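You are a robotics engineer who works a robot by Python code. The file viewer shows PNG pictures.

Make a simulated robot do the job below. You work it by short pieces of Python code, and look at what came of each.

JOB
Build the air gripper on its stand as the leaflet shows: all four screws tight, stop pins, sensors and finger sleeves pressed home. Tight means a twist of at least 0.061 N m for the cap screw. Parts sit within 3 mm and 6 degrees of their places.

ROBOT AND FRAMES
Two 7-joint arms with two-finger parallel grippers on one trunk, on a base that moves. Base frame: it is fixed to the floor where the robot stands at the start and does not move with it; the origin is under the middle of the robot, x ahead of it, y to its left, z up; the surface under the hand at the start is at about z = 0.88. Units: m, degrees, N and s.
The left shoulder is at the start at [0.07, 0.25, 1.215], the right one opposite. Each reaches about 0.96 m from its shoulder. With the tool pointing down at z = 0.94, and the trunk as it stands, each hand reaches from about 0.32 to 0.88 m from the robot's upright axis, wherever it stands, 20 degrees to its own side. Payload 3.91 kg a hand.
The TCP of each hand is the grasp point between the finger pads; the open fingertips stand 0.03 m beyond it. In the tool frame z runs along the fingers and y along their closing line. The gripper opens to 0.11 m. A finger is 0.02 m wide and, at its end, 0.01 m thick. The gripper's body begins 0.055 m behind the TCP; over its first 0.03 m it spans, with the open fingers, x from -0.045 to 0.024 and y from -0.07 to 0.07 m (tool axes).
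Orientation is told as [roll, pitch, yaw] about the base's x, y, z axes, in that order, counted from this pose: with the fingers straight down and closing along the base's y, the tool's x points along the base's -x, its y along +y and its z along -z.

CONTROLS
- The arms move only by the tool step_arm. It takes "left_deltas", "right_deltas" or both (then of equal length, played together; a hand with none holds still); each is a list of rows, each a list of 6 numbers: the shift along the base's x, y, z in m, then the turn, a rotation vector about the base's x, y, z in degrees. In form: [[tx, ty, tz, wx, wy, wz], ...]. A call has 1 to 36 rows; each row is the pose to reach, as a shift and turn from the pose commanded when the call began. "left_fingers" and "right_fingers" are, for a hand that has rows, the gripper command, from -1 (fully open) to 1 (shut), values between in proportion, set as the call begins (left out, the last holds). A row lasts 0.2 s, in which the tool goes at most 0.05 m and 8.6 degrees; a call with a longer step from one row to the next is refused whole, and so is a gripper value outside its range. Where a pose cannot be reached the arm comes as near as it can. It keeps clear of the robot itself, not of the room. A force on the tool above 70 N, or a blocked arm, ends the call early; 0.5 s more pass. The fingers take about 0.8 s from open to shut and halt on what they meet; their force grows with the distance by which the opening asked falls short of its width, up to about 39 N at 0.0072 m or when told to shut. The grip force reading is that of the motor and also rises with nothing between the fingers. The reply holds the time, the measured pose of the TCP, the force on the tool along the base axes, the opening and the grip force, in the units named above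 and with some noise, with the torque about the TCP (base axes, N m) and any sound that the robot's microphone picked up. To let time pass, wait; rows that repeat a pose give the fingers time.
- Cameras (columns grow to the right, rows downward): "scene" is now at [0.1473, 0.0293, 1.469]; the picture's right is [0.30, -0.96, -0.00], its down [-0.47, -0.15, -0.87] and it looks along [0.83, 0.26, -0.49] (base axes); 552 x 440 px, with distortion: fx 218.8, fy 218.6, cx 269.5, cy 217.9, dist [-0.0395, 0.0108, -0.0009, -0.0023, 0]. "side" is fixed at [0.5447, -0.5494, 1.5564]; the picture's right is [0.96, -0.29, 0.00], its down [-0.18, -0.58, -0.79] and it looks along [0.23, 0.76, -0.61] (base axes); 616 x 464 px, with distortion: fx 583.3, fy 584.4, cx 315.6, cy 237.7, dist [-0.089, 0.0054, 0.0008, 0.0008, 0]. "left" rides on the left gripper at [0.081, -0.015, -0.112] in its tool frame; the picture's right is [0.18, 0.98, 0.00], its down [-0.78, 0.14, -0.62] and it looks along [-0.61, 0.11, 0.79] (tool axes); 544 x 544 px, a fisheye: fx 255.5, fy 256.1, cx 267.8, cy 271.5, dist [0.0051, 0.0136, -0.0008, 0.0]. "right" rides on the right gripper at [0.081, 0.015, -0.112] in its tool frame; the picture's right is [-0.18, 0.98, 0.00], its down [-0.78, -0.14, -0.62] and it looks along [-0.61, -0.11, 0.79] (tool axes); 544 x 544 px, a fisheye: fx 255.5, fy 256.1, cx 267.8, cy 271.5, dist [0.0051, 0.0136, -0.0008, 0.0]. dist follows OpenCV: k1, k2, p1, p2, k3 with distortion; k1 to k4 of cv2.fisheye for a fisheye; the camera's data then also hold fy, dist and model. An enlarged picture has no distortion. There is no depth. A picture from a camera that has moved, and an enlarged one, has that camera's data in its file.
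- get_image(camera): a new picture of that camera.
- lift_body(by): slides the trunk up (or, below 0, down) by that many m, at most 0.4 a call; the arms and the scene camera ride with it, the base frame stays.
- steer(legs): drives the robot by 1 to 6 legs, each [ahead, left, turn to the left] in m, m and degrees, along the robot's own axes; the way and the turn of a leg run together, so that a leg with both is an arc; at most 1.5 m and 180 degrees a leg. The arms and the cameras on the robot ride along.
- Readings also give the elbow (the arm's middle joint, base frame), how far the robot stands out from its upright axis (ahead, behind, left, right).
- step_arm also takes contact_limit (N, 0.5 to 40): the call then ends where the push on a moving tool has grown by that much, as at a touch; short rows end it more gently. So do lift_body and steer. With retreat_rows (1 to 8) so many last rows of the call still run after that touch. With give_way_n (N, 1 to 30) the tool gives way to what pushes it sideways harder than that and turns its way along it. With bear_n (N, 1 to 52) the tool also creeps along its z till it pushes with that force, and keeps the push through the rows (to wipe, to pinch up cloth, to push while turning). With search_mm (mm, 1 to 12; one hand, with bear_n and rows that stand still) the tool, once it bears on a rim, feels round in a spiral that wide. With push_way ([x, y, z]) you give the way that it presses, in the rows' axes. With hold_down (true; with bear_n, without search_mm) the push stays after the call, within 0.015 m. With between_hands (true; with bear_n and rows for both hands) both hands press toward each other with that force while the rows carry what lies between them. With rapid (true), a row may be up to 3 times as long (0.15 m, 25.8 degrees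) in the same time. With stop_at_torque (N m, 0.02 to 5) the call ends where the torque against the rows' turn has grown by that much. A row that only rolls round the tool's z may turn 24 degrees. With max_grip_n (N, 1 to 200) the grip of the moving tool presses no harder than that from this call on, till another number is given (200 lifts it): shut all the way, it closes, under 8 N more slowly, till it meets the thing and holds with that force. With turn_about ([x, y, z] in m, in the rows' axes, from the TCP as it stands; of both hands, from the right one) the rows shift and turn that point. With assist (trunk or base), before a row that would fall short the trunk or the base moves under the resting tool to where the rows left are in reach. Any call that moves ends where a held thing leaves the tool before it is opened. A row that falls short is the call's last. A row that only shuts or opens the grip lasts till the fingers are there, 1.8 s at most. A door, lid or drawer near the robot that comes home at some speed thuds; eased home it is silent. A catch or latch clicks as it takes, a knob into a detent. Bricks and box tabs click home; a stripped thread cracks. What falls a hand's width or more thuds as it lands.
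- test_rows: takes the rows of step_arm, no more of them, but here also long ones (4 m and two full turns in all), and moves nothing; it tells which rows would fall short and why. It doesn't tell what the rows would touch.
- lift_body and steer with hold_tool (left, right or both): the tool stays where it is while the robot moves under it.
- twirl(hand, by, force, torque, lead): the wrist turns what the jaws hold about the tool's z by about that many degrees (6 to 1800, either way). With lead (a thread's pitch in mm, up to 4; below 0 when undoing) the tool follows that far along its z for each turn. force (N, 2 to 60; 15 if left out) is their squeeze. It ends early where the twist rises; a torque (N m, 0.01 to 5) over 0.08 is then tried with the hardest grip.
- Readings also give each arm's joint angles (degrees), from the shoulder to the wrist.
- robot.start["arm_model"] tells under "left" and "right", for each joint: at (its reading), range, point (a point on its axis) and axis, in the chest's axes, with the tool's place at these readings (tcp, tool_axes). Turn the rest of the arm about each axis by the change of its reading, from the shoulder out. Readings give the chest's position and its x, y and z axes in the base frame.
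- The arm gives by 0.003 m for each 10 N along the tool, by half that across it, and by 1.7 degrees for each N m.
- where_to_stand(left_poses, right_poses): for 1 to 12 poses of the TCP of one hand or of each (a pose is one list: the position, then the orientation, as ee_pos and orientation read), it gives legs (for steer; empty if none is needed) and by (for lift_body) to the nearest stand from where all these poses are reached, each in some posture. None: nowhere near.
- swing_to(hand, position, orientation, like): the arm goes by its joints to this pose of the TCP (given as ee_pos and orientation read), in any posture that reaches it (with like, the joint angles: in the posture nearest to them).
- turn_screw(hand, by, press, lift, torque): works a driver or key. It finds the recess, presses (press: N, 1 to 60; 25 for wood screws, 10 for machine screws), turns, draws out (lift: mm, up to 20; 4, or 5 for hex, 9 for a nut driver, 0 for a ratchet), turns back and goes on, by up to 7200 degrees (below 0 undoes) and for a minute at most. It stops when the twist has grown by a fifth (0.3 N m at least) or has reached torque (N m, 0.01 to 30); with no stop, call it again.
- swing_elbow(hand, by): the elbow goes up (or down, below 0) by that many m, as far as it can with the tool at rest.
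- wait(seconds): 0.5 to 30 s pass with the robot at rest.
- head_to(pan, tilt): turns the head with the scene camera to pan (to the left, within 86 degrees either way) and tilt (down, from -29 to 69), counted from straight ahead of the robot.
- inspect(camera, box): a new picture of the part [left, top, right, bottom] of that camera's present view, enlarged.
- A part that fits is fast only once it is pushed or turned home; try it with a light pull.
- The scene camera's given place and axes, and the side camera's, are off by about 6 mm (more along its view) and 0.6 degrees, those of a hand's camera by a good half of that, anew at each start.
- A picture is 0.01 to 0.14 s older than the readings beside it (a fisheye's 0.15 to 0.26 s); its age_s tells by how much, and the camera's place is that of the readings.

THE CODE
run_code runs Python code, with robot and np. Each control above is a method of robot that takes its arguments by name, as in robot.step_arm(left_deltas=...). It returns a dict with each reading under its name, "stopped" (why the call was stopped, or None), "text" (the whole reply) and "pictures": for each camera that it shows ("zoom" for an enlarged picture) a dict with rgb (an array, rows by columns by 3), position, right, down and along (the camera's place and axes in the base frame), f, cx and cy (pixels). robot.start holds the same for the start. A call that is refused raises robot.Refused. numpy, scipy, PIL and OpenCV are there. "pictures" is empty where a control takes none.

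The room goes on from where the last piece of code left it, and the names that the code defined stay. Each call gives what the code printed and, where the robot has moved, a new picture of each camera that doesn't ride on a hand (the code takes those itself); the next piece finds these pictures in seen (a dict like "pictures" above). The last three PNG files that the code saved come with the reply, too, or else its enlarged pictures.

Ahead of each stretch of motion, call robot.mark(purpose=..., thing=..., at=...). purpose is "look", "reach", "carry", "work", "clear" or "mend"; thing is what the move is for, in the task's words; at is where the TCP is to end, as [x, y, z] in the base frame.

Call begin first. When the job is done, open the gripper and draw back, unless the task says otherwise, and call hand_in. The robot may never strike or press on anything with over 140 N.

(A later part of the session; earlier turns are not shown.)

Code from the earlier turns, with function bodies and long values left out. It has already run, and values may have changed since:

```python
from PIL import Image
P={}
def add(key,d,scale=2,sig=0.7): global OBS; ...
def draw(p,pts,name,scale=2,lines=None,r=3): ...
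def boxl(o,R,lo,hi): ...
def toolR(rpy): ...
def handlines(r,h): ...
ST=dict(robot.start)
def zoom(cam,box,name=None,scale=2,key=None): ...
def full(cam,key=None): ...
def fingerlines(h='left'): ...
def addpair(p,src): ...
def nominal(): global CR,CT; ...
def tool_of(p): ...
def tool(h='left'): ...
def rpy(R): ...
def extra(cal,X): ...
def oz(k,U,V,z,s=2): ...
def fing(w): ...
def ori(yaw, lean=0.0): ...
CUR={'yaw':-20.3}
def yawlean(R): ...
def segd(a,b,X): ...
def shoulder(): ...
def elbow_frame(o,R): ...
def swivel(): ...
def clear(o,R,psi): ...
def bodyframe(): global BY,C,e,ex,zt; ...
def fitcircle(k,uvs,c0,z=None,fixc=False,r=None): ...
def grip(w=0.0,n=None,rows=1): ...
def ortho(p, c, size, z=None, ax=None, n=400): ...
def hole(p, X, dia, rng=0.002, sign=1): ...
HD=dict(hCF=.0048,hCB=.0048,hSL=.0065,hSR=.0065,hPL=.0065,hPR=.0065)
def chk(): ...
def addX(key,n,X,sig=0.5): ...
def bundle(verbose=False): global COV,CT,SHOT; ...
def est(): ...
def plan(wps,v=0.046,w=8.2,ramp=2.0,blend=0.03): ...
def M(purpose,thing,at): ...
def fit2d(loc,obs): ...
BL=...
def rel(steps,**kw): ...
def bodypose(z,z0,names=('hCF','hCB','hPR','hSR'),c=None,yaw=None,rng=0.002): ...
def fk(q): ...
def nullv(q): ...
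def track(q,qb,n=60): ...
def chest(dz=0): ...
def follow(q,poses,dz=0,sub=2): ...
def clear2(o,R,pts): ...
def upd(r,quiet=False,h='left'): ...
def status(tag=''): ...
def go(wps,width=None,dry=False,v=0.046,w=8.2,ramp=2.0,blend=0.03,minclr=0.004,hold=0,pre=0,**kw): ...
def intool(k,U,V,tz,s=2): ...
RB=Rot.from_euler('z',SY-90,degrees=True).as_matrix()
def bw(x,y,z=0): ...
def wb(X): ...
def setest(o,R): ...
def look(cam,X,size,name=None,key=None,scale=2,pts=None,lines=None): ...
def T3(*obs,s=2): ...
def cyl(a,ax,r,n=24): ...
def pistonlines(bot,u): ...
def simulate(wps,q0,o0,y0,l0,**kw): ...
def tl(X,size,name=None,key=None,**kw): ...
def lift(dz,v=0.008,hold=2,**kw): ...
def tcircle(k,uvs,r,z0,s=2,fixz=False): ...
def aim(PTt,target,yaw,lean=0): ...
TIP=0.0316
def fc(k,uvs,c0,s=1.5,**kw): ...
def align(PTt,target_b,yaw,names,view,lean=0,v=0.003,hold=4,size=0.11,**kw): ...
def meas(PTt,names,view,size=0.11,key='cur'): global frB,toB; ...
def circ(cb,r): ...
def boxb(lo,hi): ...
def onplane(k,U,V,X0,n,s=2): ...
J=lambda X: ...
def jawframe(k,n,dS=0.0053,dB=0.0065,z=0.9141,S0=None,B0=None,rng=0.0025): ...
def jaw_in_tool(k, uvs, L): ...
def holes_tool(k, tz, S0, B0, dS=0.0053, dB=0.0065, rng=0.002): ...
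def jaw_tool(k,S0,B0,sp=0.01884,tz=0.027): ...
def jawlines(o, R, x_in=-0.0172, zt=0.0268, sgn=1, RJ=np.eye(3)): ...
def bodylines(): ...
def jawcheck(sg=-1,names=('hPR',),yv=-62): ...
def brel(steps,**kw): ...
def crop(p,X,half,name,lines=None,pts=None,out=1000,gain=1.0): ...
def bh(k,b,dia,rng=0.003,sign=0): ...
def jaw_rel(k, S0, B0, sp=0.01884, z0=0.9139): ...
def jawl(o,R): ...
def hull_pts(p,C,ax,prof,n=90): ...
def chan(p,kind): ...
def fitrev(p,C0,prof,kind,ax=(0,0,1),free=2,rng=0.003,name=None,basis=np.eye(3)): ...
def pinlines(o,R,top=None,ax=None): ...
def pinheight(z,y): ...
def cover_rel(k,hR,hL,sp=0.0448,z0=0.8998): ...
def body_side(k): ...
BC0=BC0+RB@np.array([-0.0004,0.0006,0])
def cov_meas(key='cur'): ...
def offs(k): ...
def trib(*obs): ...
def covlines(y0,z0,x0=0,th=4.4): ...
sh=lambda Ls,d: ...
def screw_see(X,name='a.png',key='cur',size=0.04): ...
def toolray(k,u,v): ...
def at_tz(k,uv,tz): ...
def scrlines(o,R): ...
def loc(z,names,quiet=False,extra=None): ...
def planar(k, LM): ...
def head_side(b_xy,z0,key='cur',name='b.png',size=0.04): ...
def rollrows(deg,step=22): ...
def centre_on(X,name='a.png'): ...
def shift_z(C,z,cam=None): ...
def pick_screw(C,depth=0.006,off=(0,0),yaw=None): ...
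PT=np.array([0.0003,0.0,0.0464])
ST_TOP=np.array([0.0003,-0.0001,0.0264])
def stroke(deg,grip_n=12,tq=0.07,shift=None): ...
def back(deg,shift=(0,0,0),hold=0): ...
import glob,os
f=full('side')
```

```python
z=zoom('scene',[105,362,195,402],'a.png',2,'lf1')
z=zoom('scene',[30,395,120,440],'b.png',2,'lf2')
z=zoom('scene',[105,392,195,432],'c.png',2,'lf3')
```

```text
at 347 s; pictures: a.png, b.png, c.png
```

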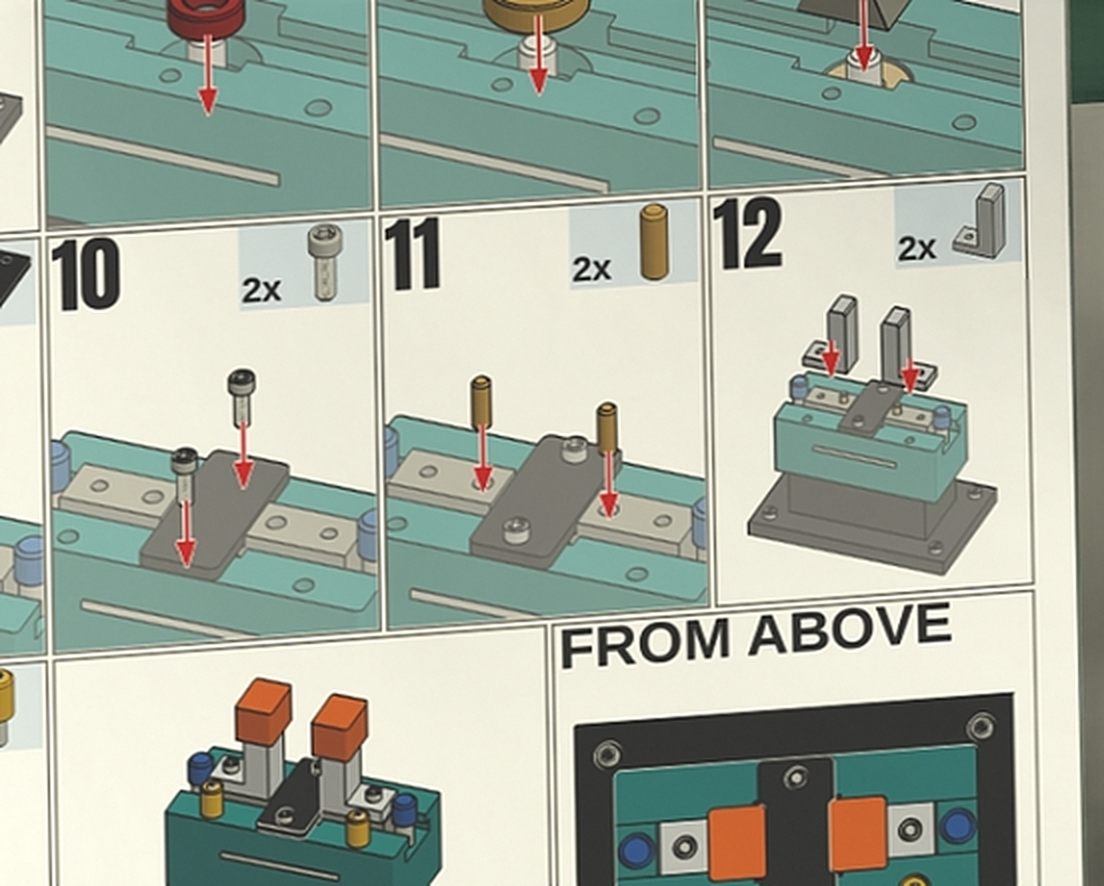

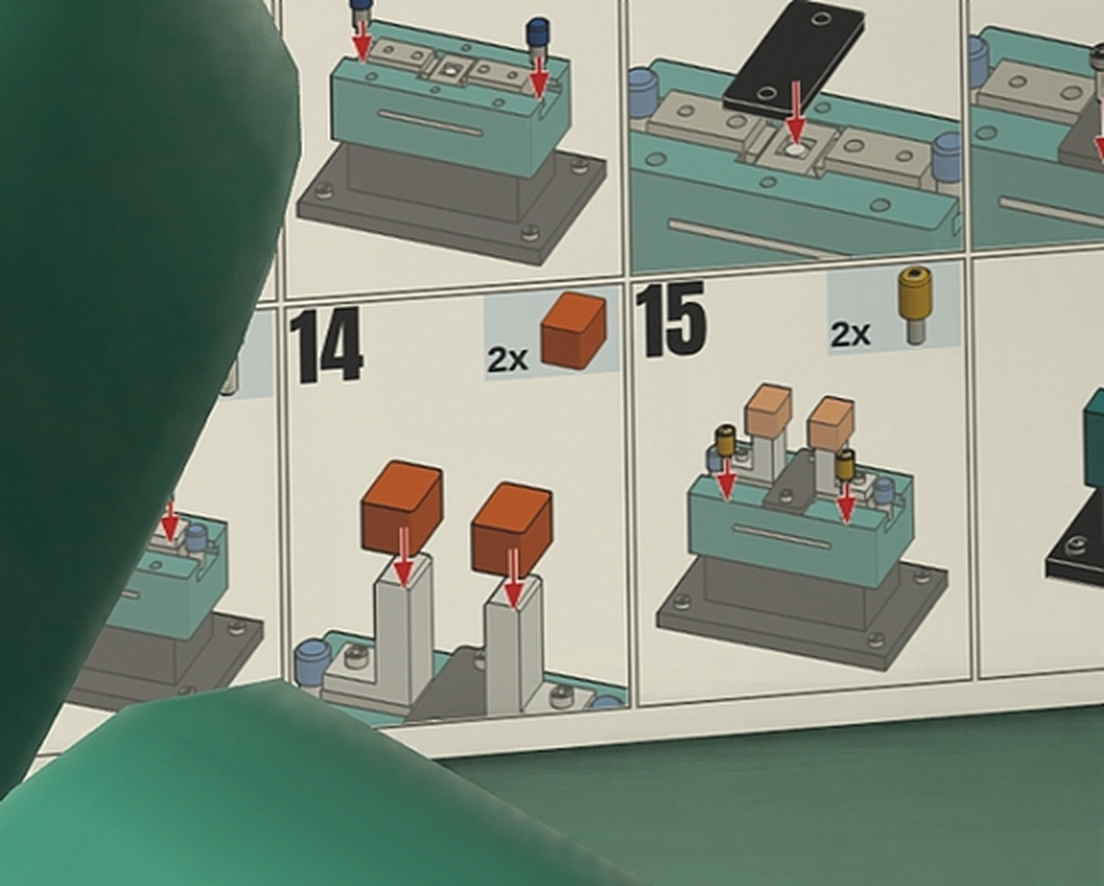

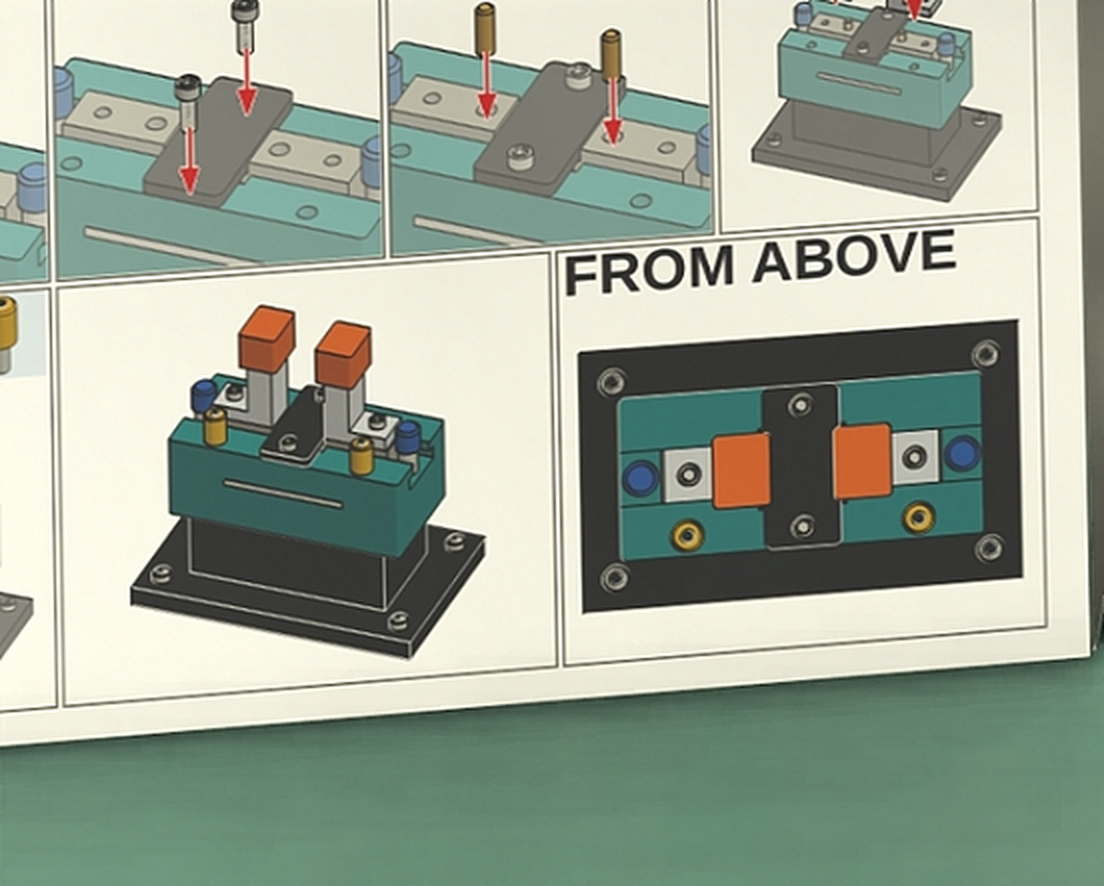

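```python
z=look('left',bw(22.6,0,12.8),0.04,None,'cur'); o,R=tool()
for zz in (12.0,12.85,13.6):
    C,d,s=hole(z,bw(22.6,0,zz),0.0054,0.003,sign=1); print(zz,wb(C).round(2),'tool frame',((C-o)@R*1e3).round(2),d,s)
print(wb(o+TIP*R[:,2]), ST['left_ee_pos'], ST['left_orientation'])
crop(z,C,150,'a.png',lines=fingerlines()+[np.array([o+R[:,2]*0.02,o+R[:,2]*0.0316])])
print(meas([0,0,TIP],['hSL','hSR','jRs','jRb','jLs','jLb','sF'],(0,0,5),0.13))
```

```text
12.0 [21.73 -1.25 12.  ] tool frame [-1.87  0.62 26.91] 0.005776852874122378 7.873018613643109
12.85 [22.25 -1.14 12.85] tool frame [-1.36  0.5  26.06] 0.005737999972167067 7.914250607909463
13.6 [22.68 -1.07 13.6 ] tool frame [-0.94  0.43 25.31] 0.005694288920778318 7.902863070700907
[23.6142 -0.6897  7.3061] [0.5905, 0.0142, 1.0185] [0.2, -0.2, 175.4]
  skip hSR 6.65 1.0
  skip jRb 6.54 2.0
  skip jLb 6.59 3.0
loc: n 4 seen off [ 0.7  -1.43  0.53  0.03] res 0.83 | tips in body [22.83  0.68  6.77] yaw 175.34 lean 0.08
   PART at [22.83  0.68  6.77]
[22.8328  0.6842  6.7718]
at 347 s; pictures: a.png
```

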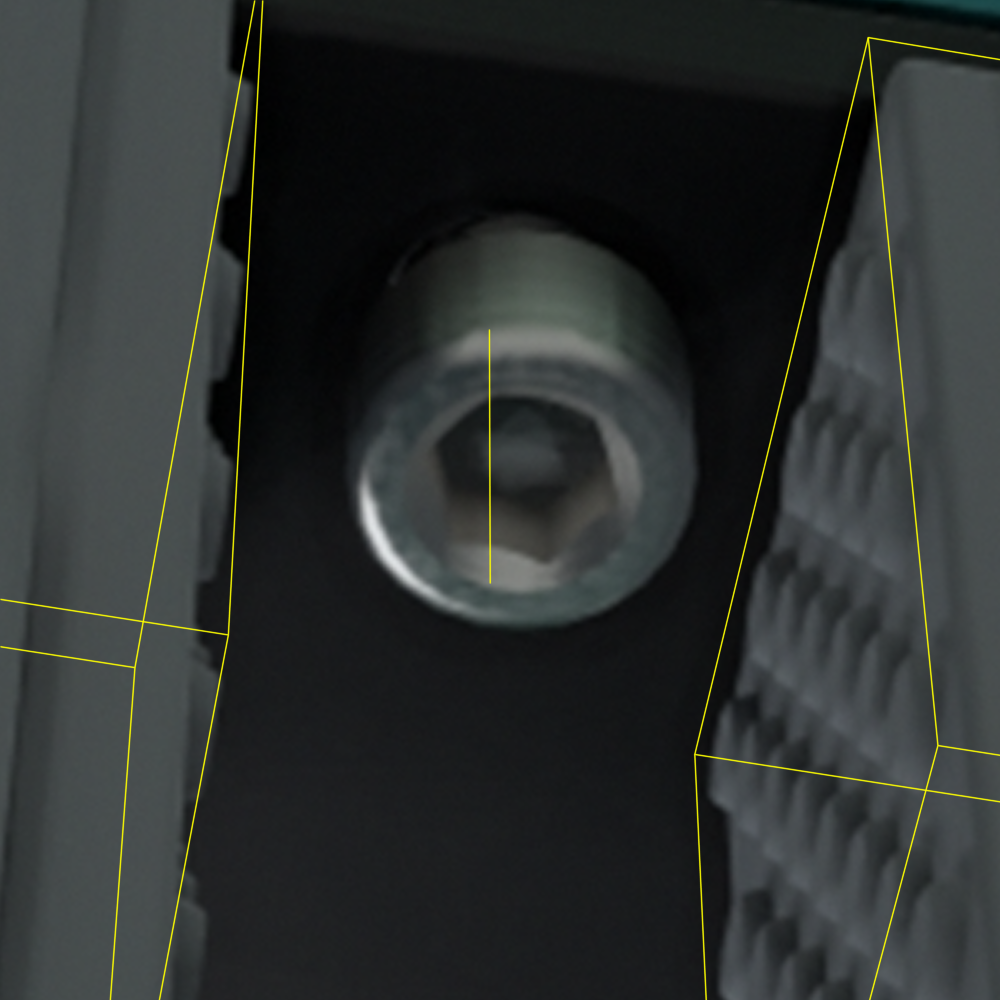

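```python
def stroke(deg,grip_n=12,tq=0.07,shift=(0,0,0),step=14,pitch=0.0008):
    s=np.array(RB@np.array(shift,float)*1e-3)
    rows=[list(map(float,s))+[0.]*3]*2+[list(map(float,s+[0,0,x[5]/360*pitch]))+x[3:] for x in rollrows(-deg,step)]
    r=upd(robot.step_arm(left_deltas=rows,left_fingers=1,max_grip_n=grip_n,stop_at_torque=tq)); print('   yaw',ST['left_orientation'],'J',np.round(ST['left_joint angles']).astype(int)); return r
def back(deg,shift=(0,0,0),hold=0,step=14):
    s=list(map(float,RB@np.array(shift)*1e-3))
    rows=[[0.]*6]+([s+[0,0,0]] if np.any(shift) else [])+[s+x[3:] for x in rollrows(deg,step)]; rows+=[rows[-1]]*hold
    r=upd(robot.step_arm(left_deltas=rows,left_fingers=fing(0.014),max_grip_n=200)); CUR['yaw']=175; status(); return r
def head_tool(xy,zz,name=None):
    z=look('left',bw(*xy,zz),0.04,None,'cur'); o,R=tool()
    C,d,s=hole(z,bw(*xy,zz),0.0054,0.003,sign=1); t=(C-o)@R*1e3; b=wb(C)-wb(o+R[:,2]*t[2]*1e-3)
    print('   head',wb(C).round(2),'in tool',t.round(2),'head-axis (body)',b.round(2),'d %.2f s %.1f'%(d*1e3,s),'tips z %.2f'%wb(o+TIP*R[:,2])[2])
    if name: crop(z,C,150,name,lines=fingerlines()+[np.array([o+R[:,2]*0.02,o+R[:,2]*0.0316])])
    return b
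M('work','cap screw',tool()[0])
r=stroke(175,shift=(-1.0,-0.4,0))
if not r.get('stopped'):
    back(175,hold=2)
    head_tool((22.5,0),12.5,'a.png')
```

```text
t 350.6  | pos [0.5914 0.0129 1.0181] F [5.0, -1.1, -1.2] mean None T [0.05, -0.13, 0.03] w 0.0073 g 29.3
   yaw [-0.1, -0.2, 0.0] J [  95   43 -124  119 -103   61  -82]
t 354.7  | pos [0.5902 0.0136 1.0196] F [-0.9, 0.3, -0.2] mean [0.09, 0.11, -0.11] T [0.06, 0.0, 0.02] w 0.0141 g 0.0
  tool [0.591  0.0124 1.0183] tipz 0.9883 yaw 175.32 lean 0.05 side 0.15 clr [0.052 0.056 0.249] J [  83   48 -109  119 -107   71   91]
   head [22.02 -1.61 12.5 ] in tool [ 0.18  0.11 26.43] head-axis (body) [ 0.18 -0.12  0.  ] d 5.73 s 7.2 tips z 7.33
at 355 s; pictures: scene, side, a.png
```

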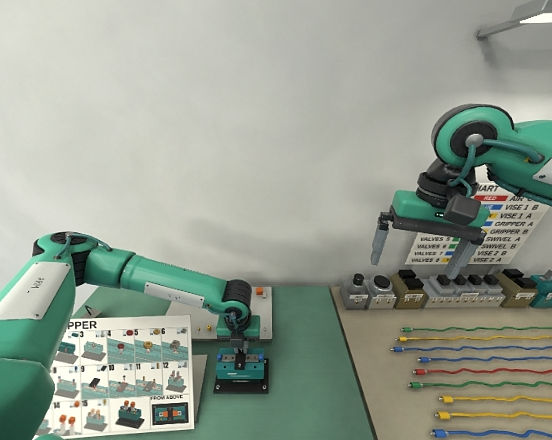

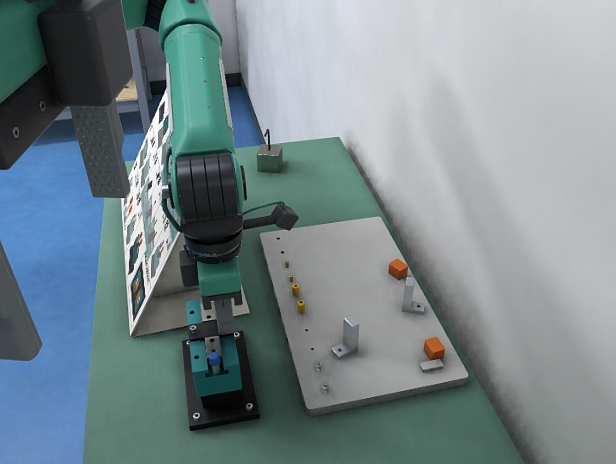

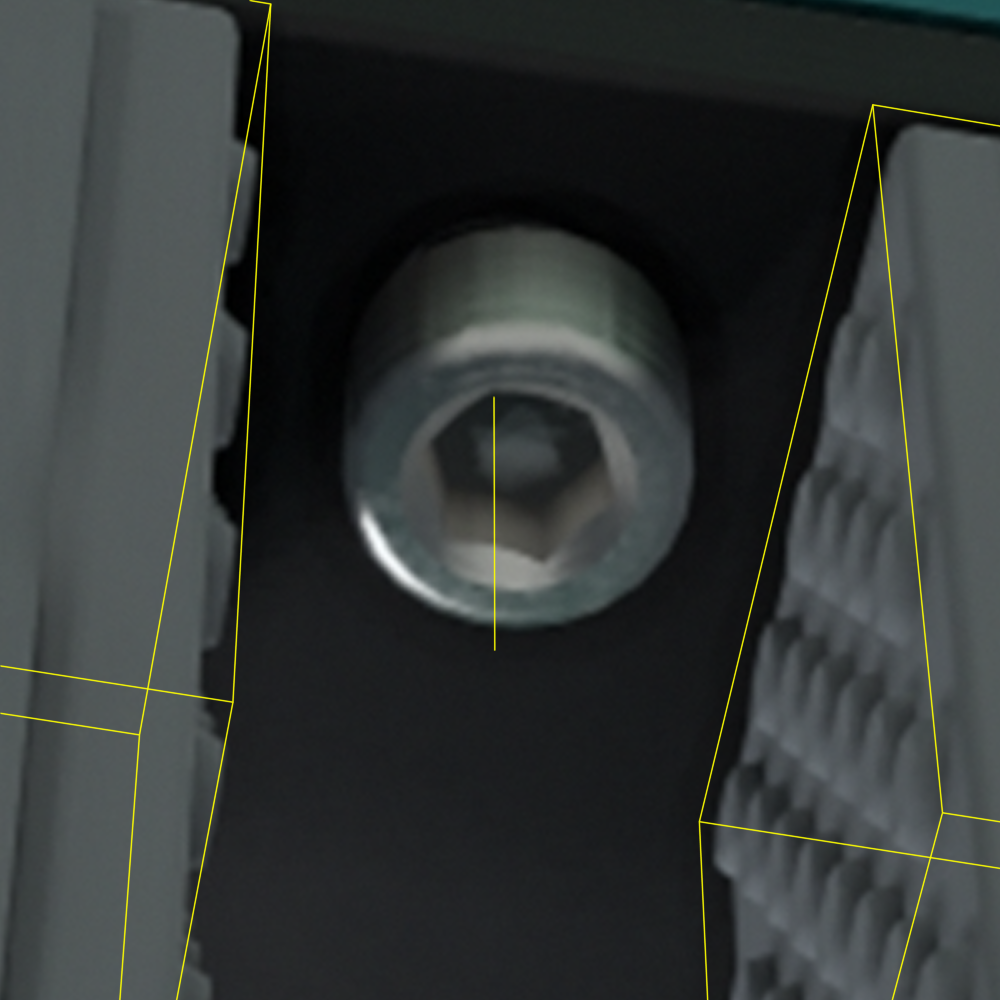

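```python
def hexang(xy,zz):
    z=P['cur']; C,d,s=hole(z,bw(*xy,zz),0.0054,0.003,sign=1); im,XX,g=ortho(z,C,0.009,ax=[list(RB[:,0]),list(-RB[:,1])],n=300); return im
ims=[hexang((22.3,0),12.5)]
r=stroke(165,shift=(0,0,-0.3))
if not r.get('stopped'):
    back(165,hold=2)
    head_tool((22.5,0),12.1,'a.png'); ims.append(hexang((22.3,0),12.1))
Image.fromarray(np.hstack(ims).astype('uint8')).resize((1200,600),Image.LANCZOS).save('b.png')
```

```text
t 358.6  | pos [0.5924 0.0134 1.0163] F [5.3, -0.7, 0.0] mean None T [0.01, -0.11, 0.04] w 0.0073 g 29.1
   yaw [-0.1, -0.1, 9.8] J [  94   44 -124  119 -104   62  -72]
t 362.6  | pos [0.5904 0.0141 1.0182] F [1.2, -0.2, 0.0] mean [-0.1, 0.0, -0.47] T [0.0, -0.01, 0.02] w 0.0143 g 0.0
  tool [0.5921 0.0133 1.0172] tipz 0.9872 yaw 175.04 lean 0.16 side 0.23 clr [0.051 0.055 0.248] J [  84   48 -110  119 -106   70   90]
   head [22.52 -0.61 12.1 ] in tool [-0.26  0.   25.71] head-axis (body) [-0.26  0.    0.  ] d 5.71 s 7.6 tips z 6.21
at 363 s; pictures: scene, side, a.png, b.png
```

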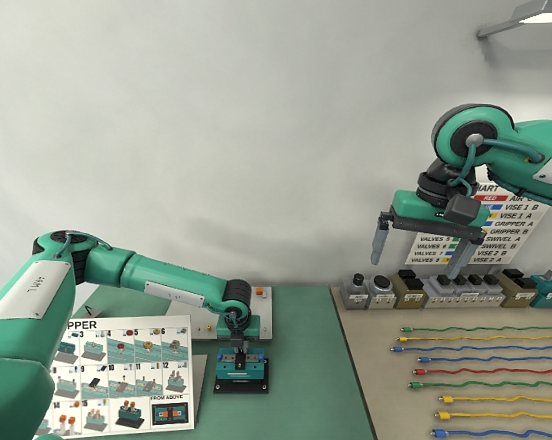

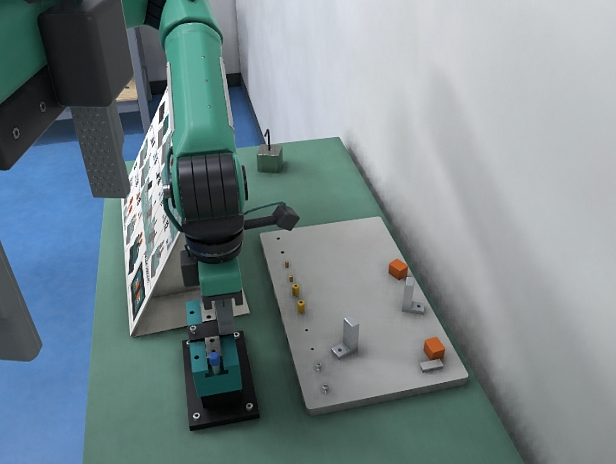

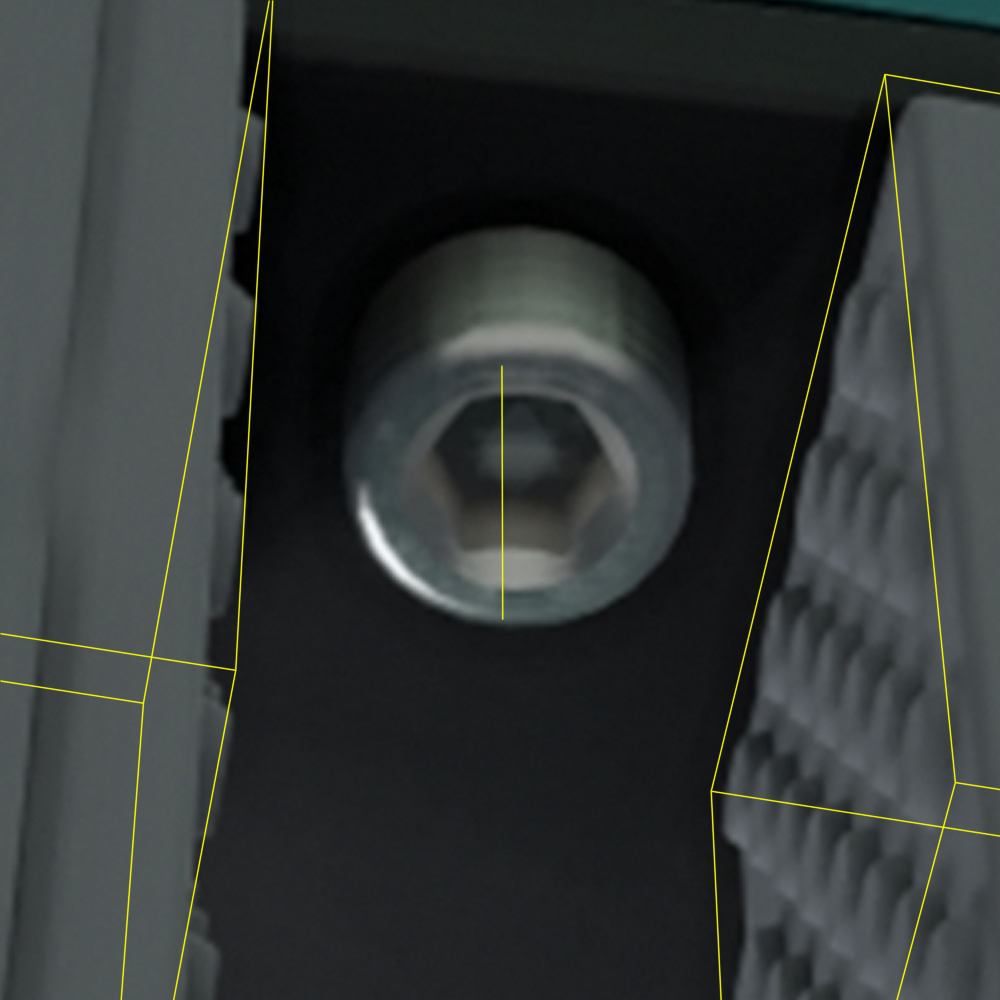

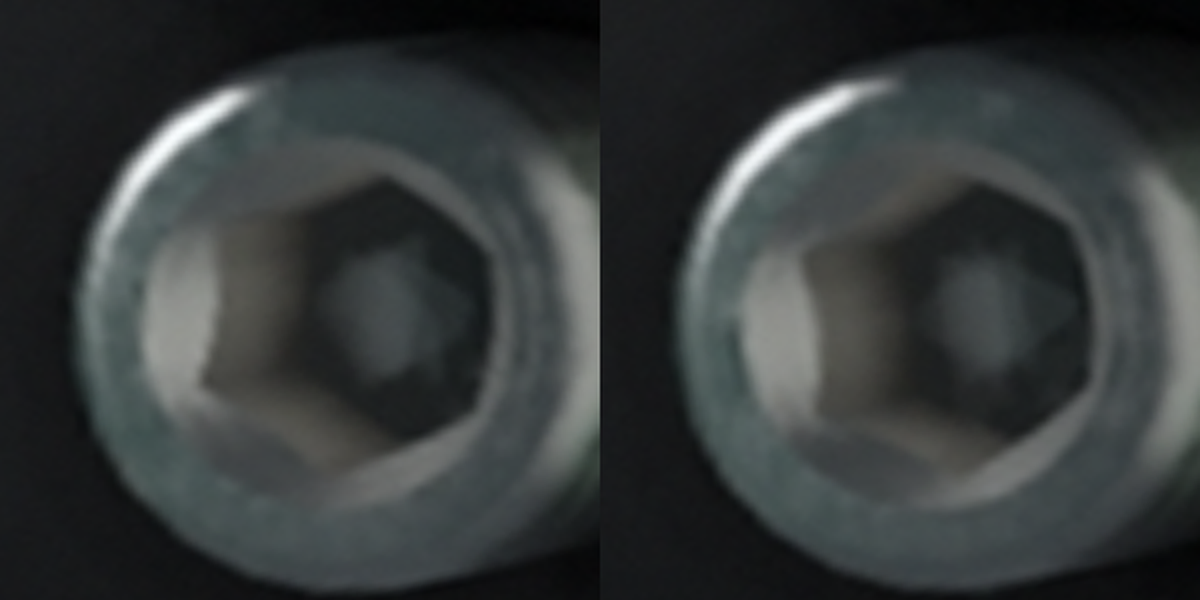

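```python
def stroke(deg,grip_n=12,tq=0.07,shift=(0,0,0),step=14,drift=(0.7,0,0)):
    s=np.array(RB@np.array(shift,float)*1e-3); dr=RB@np.array(drift,float)*1e-3
    rows=[list(map(float,s))+[0.]*3]*2+[list(map(float,s+dr*(1-np.cos(np.radians(x[5])))/2))+x[3:] for x in rollrows(-deg,step)]
    r=upd(robot.step_arm(left_deltas=rows,left_fingers=1,max_grip_n=grip_n,stop_at_torque=tq)); print('   yaw',ST['left_orientation'],'J',np.round(ST['left_joint angles']).astype(int)); return r
def back(deg,shift=(0,0,0),hold=0,step=14,drift=(-0.7,0,0)):
    s=RB@(np.array(shift)+np.array(drift))*1e-3
    rows=[[0.]*6]+[list(map(float,s*x[5]/deg))+x[3:] for x in rollrows(deg,step)]; rows+=[rows[-1]]*hold
    r=upd(robot.step_arm(left_deltas=rows,left_fingers=fing(0.014),max_grip_n=200)); CUR['yaw']=175; status(); return r
zz=12.1; b=np.array([-0.26,0,0])
for i in range(3):
    r=stroke(175,shift=(0,0,0) if np.hypot(*b[:2])<0.5 else (b[0],b[1],0))
    if r.get('stopped'): break
    back(175,shift=(0,0,0.2 if i==0 else 0),hold=0); zz-=0.39
    b=head_tool((22.5,0),zz,'a.png')
print(zz)
```

```text
t 366.9  | pos [0.592  0.0124 1.0172] F [2.2, -0.7, 0.2] mean None T [0.01, -0.1, -0.01] w 0.0074 g 29.7
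   yaw [-0.1, -0.1, 0.2] J [  94   44 -124  119 -103   62  -82]
t 370.6  | pos [0.5892 0.0141 1.0174] F [0.0, -0.2, 0.5] mean None T [-0.02, -0.02, 0.0] w 0.0141 g 0.1
  tool [0.5913 0.0124 1.0166] tipz 0.9866 yaw 175.32 lean 0.07 side 0.05 clr [0.051 0.056 0.249] J [  83   48 -110  119 -107   71   90]
   head [21.94 -1.49 11.71] in tool [-0.18  0.03 25.53] head-axis (body) [-0.18 -0.03  0.  ] d 5.65 s 7.5 tips z 5.64
t 374.8  | pos [0.5927 0.0134 1.0172] F [3.9, -3.4, 0.5] mean None T [-0.07, -0.12, -0.01] w 0.0069 g 29.9
   yaw [-0.2, -0.3, 0.0] J [  95   43 -124  119 -103   61  -82]
t 379.0  | pos [0.5904 0.0134 1.0172] F [-0.3, 0.7, 0.2] mean None T [0.0, 0.03, 0.0] w 0.014 g 0.2
  tool [0.592  0.0127 1.0169] tipz 0.9869 yaw 175.40 lean 0.17 side 0.30 clr [0.051 0.056 0.248] J [  83   48 -109  119 -107   71   90]
   head [22.92 -0.76 11.32] in tool [ 0.19 -0.44 26.22] head-axis (body) [ 0.19  0.44 -0.  ] d 5.69 s 7.5 tips z 5.94
t 383.0  | pos [0.5918 0.0135 1.0176] F [5.4, -1.3, 0.2] mean None T [-0.01, -0.12, 0.02] w 0.0068 g 30.2
   yaw [-0.3, -0.3, -0.1] J [  94   44 -124  119 -104   62  -82]
t 387.1  | pos [0.5904 0.0134 1.0159] F [0.1, -0.9, 0.2] mean None T [-0.01, 0.01, 0.0] w 0.0139 g 0.0
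  tool [0.5905 0.0132 1.0166] tipz 0.9866 yaw 175.62 lean -0.21 side 0.13 clr [0.05  0.056 0.25 ] J [  82   48 -109  119 -108   71   91]
   head [20.87 -0.72 10.93] in tool [-0.52 -0.02 26.23] head-axis (body) [-0.52  0.03 -0.  ] d 5.64 s 7.1 tips z 5.56
10.929999999999998
at 387 s; pictures: scene, side, a.png
```

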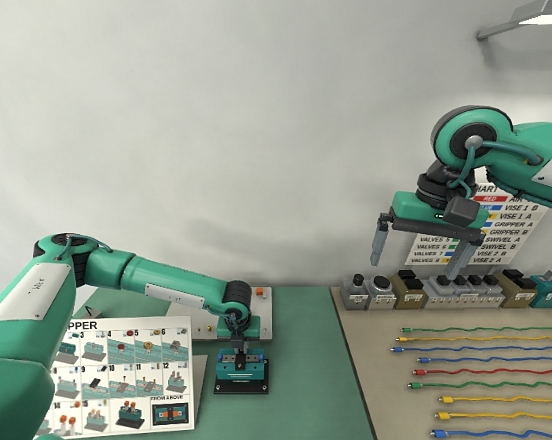

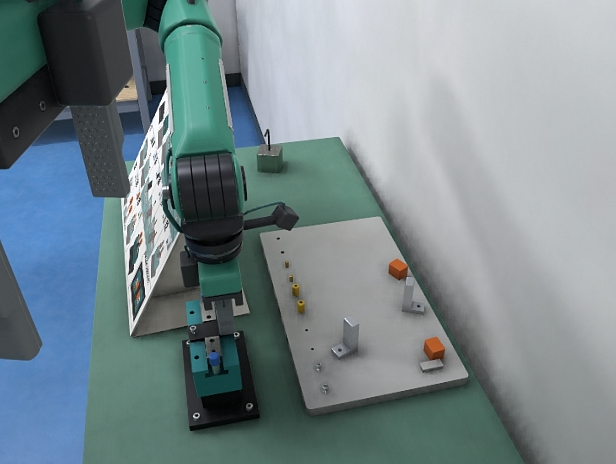

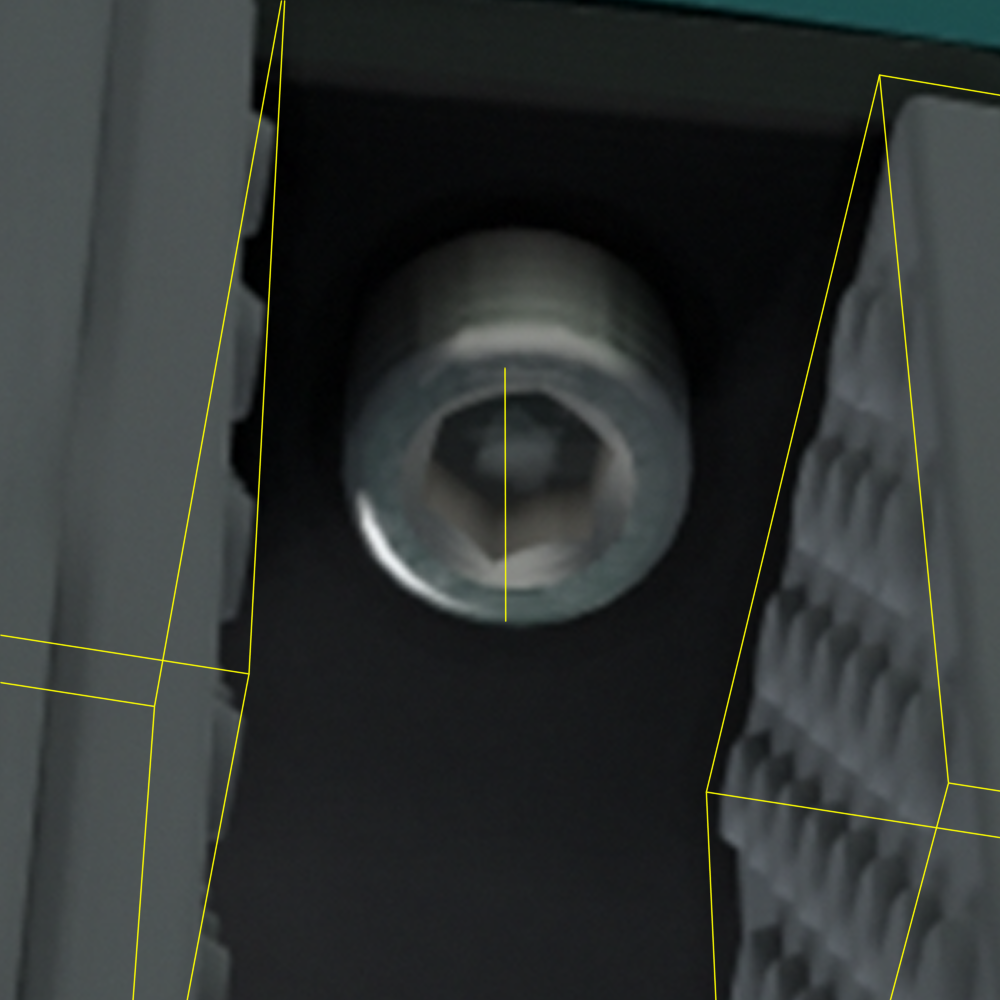

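```python
r=stroke(175,shift=(-0.3,0,0.3))
if not r.get('stopped'):
    back(175,hold=0); zz-=0.39; b=head_tool((22.5,0),zz,'a.png')
    r=stroke(175,step=9,tq=0.08,shift=(0,0,0) if np.hypot(*b[:2])<0.5 else (b[0],b[1],0))
    print(r['text'])
```

```text
t 391.2  | pos [0.5919 0.0122 1.017 ] F [5.5, -1.6, -0.2] mean None T [-0.03, -0.16, 0.02] w 0.0068 g 30.3
   yaw [-0.2, -0.1, 0.2] J [  93   44 -124  118 -104   61  -82]
t 395.4  | pos [0.5903 0.0132 1.0164] F [-0.7, 0.2, 0.1] mean None T [-0.04, 0.01, -0.04] w 0.0142 g 0.0
  tool [0.5914 0.0123 1.0165] tipz 0.9865 yaw 175.34 lean -0.22 side 0.22 clr [0.05  0.056 0.249] J [  81   48 -108  119 -108   71   90]
   head [23.13 -1.84 10.54] in tool [ 0.74  0.2  26.54] head-axis (body) [ 0.73 -0.22  0.  ] d 5.63 s 6.9 tips z 5.47
t 400.8 STOP stopped in row 23 (left hand): the torque grew by the amount asked; the commanded pose is now the measured one | pos [0.5927 0.0133 1.0177] F [2.5, -0.1, 0.3] mean None T [0.03, -0.05, -0.02] w 0.0071 g 30.2
   yaw [0.1, -0.3, 3.7] J [  92   44 -122  118 -105   62  -78]
time: 400.8
left_ee_pos: [0.5927, 0.0133, 1.0177]
left_orientation: [0.1, -0.3, 3.7]
left_ft_force: [2.5, -0.1, 0.3]
left_torque: [0.03, -0.05, -0.02]
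left_width: 0.0071
left_grip_force: 30.2
left_joint angles: [91.9, 43.7, -122.3, 118.0, -105.1, 62.3, -78.3]
left_elbow: [0.6091, 0.3405, 1.386]
right_ee_pos: [0.4937, -0.3058, 1.4074]
right_orientation: [-0.1, 0.1, -20.2]
right_ft_force: [-0.5, -0.5, -0.2]
right_torque: [0.01, 0.0, -0.02]
right_width: 0.11
right_grip_force: 0.1
right_joint angles: [112.6, 37.2, -84.0, 109.9, -66.0, 101.7, -103.8]
right_elbow: [0.2713, -0.5923, 1.5175]
left joints allow a turn about the tool's z of: [90.0, -260.0]
trunk travel left (down, up): [-0.822, 0.118]
robot x, y, heading: [0.0832, -0.0153, -20.4]
stands out: [0.532, 0.29, 0.597, 0.546]
chest position: [0.0896, -0.0169, 1.3864]
chest axes: [[0.9381, -0.3465, -0.0041], [0.3465, 0.9381, -0.0004], [0.004, -0.001, 1.0]]
head pan, tilt: [17.2, 29.3]
stopped in row 23 (left hand): the torque grew by the amount asked; the commanded pose is now the measured one
at 401 s; pictures: scene, side, a.png
```

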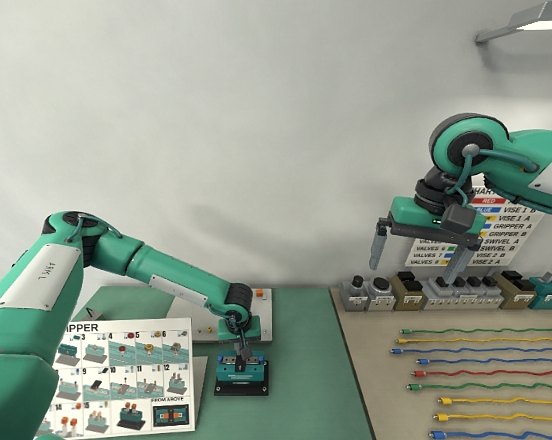

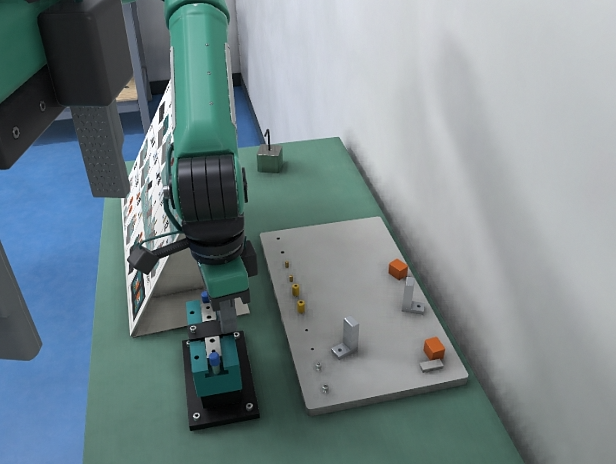

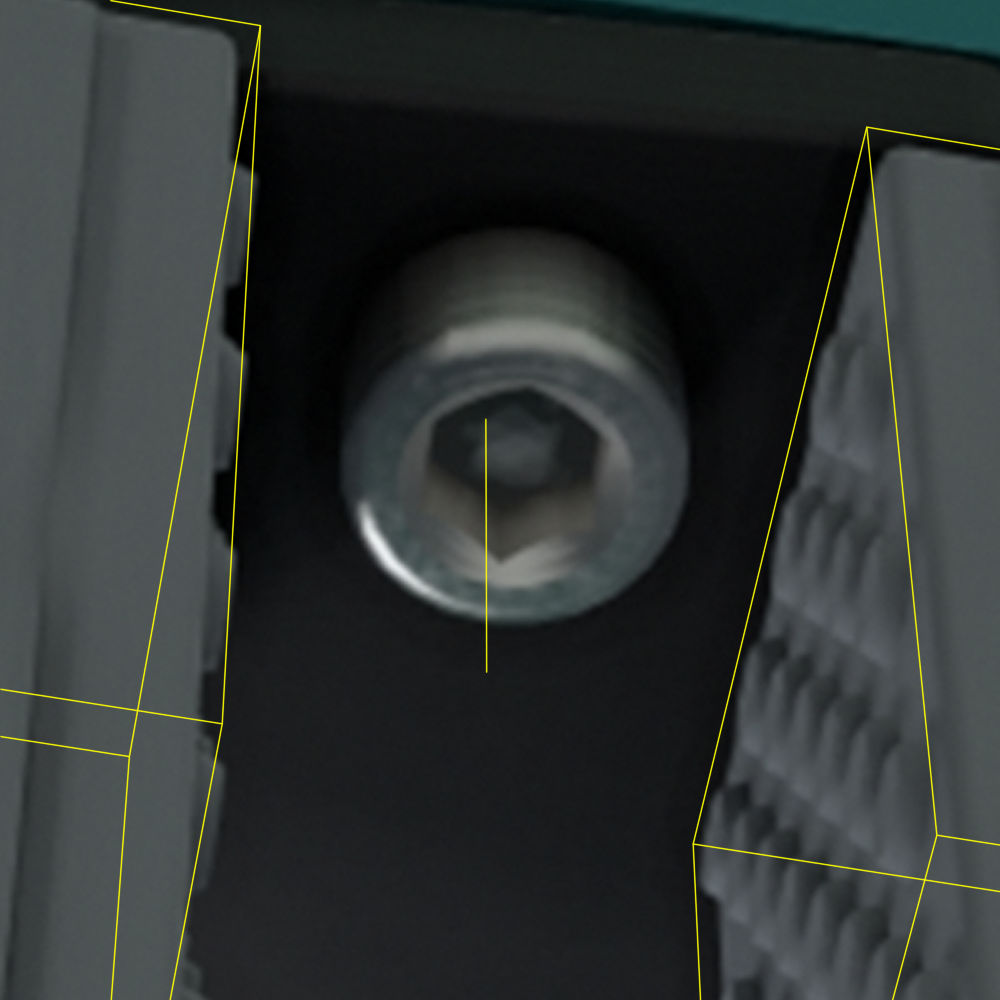

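```python
CUR['yaw']=3
o,R=tool(); go([(o,-25,0)],dry=True)
def tqmean(n=8):
    T=[]
    for i in range(n):
        r=robot.get_image(camera='right'); 
        if 'left_torque' not in r: r=robot.wait(seconds=0.5)
        T.append(r['left_torque']+r['left_ft_force'])
    T=np.array(T); print('   torque mean',T[:,:3].mean(0).round(3),'sd',T[:,2].std().round(3),'F',T[:,3:].mean(0).round(2),'t',r['time']); return T[:,2].mean()
r=robot.get_image(camera='right'); print([k for k in r])
tqmean()
```

```text
rows 6 min clr arm/hand/wall [0.064 0.054 0.308] reach 0.433 joint margin [76. 66. 22. 26. 59. 53. 65.]
every row is in reach
['stopped', 'text', 'taken', 'pictures']
   torque mean [-0.002 -0.066 -0.012] sd 0.019 F [ 2.7   0.29 -0.08] t 404.9
at 405 s; pictures: scene, side
```

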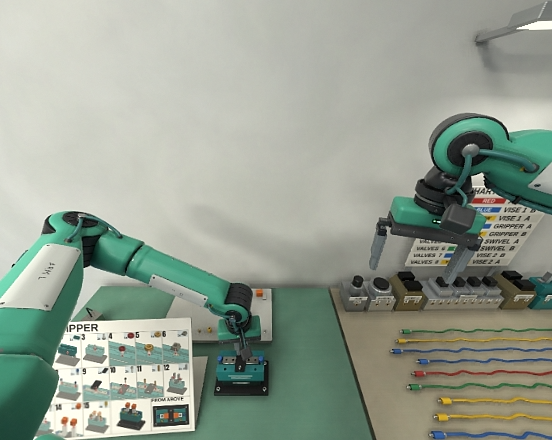

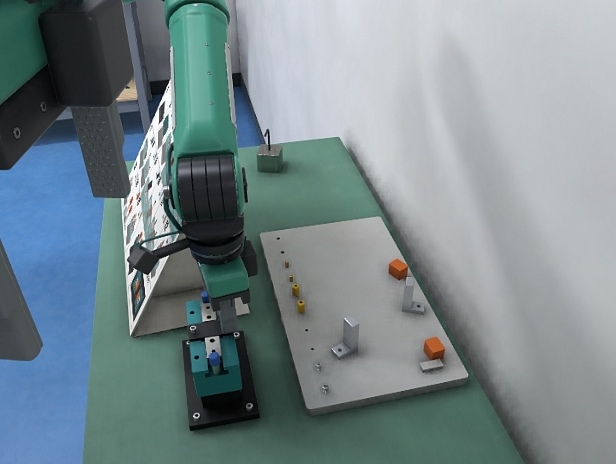

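```python
rows=[[0,0,0,0,0,-a] for a in np.arange(2,28.1,2)]
r=upd(robot.step_arm(left_deltas=rows,stop_at_torque=0.11)); print(ST['left_orientation'])
```

```text
t 408.4 STOP stopped in row 13 (left hand): the torque grew by the amount asked; the commanded pose is now the measured one | pos [0.5926 0.0129 1.0178] F [1.4, 0.4, 0.2] mean None T [-0.03, 0.0, 0.0] w 0.0071 g 30.3
[-0.1, -0.5, -20.0]
at 408 s; pictures: scene, side
```

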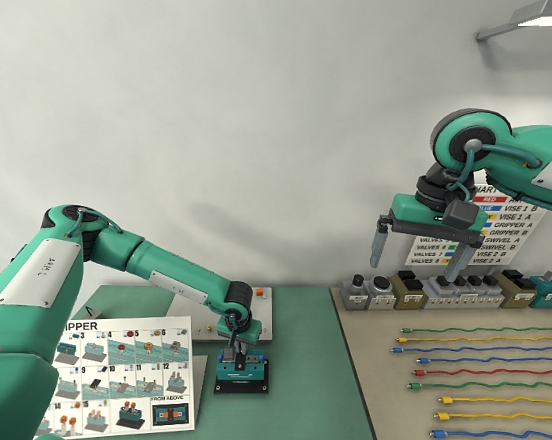

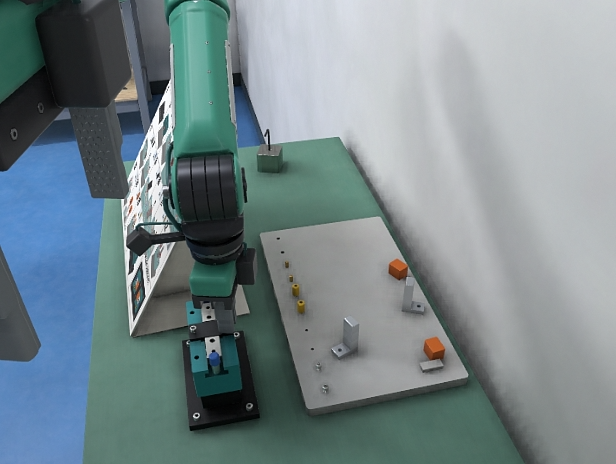

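```python
rows=[[0,0,0,0,0,-a] for a in (1,2,3,4)]
r=upd(robot.step_arm(left_deltas=rows)); print(ST['left_orientation'])
def tqmean(n=3):
    T=[ST['left_torque'][2]]
    for i in range(n):
        r=upd(robot.wait(seconds=0.5),True); T.append(r['left_torque'][2])
    print('   twist',T,'mean %.3f'%np.mean(T)); return np.mean(T)
tqmean(2)
z=tl([0,0,0.027],0.04,'a.png','cur')
```

```text
t 409.5  | pos [0.5926 0.0128 1.0178] F [2.8, 0.4, -0.1] mean None T [0.03, -0.07, 0.0] w 0.0071 g 30.7
[0.0, -0.5, -23.6]
   twist [0.0, 0.03, 0.02] mean 0.017
at 411 s; pictures: scene, side, a.png
```

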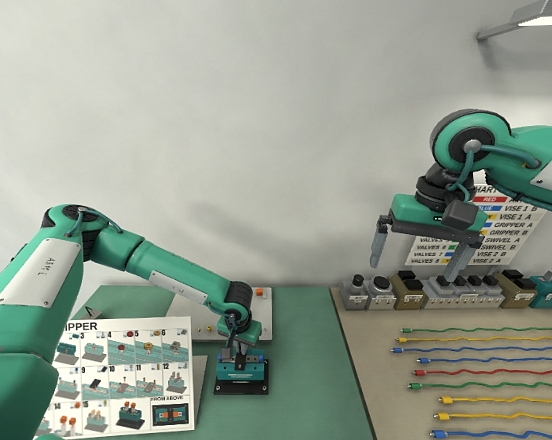

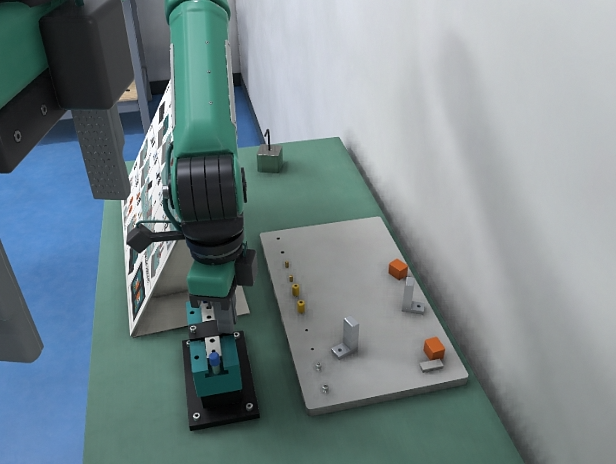

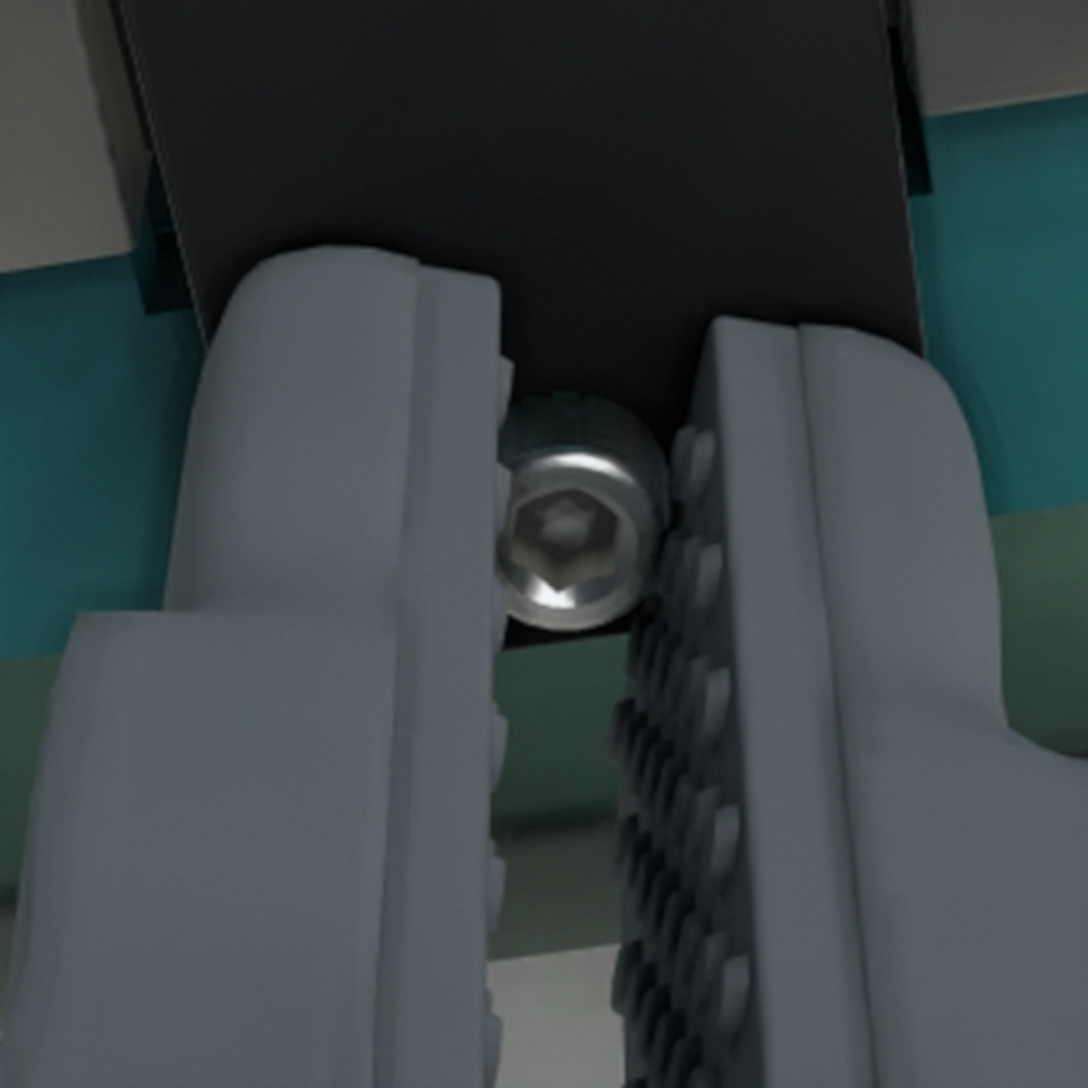

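```python
CUR['yaw']=-23
o,R=tool(); go([(o,-40,0)],dry=True)
rows=[[0,0,0,0,0,-a] for a in np.arange(2,14.1,2)]
r=upd(robot.step_arm(left_deltas=rows,stop_at_torque=0.08)); print(ST['left_orientation'])
z=tl([0,0,0.027],0.04,'a.png','cur')
```

```text
rows 5 min clr arm/hand/wall [0.066 0.056 0.303] reach 0.431 joint margin [74. 65. 21. 26. 60. 54. 50.]
every row is in reach
t 412.2  | pos [0.5926 0.012  1.017 ] F [-0.5, -0.6, -0.7] mean None T [0.01, -0.02, 0.01] w 0.0071 g 30.4
[-0.2, -0.4, -37.6]
at 412 s; pictures: scene, side, a.png
```

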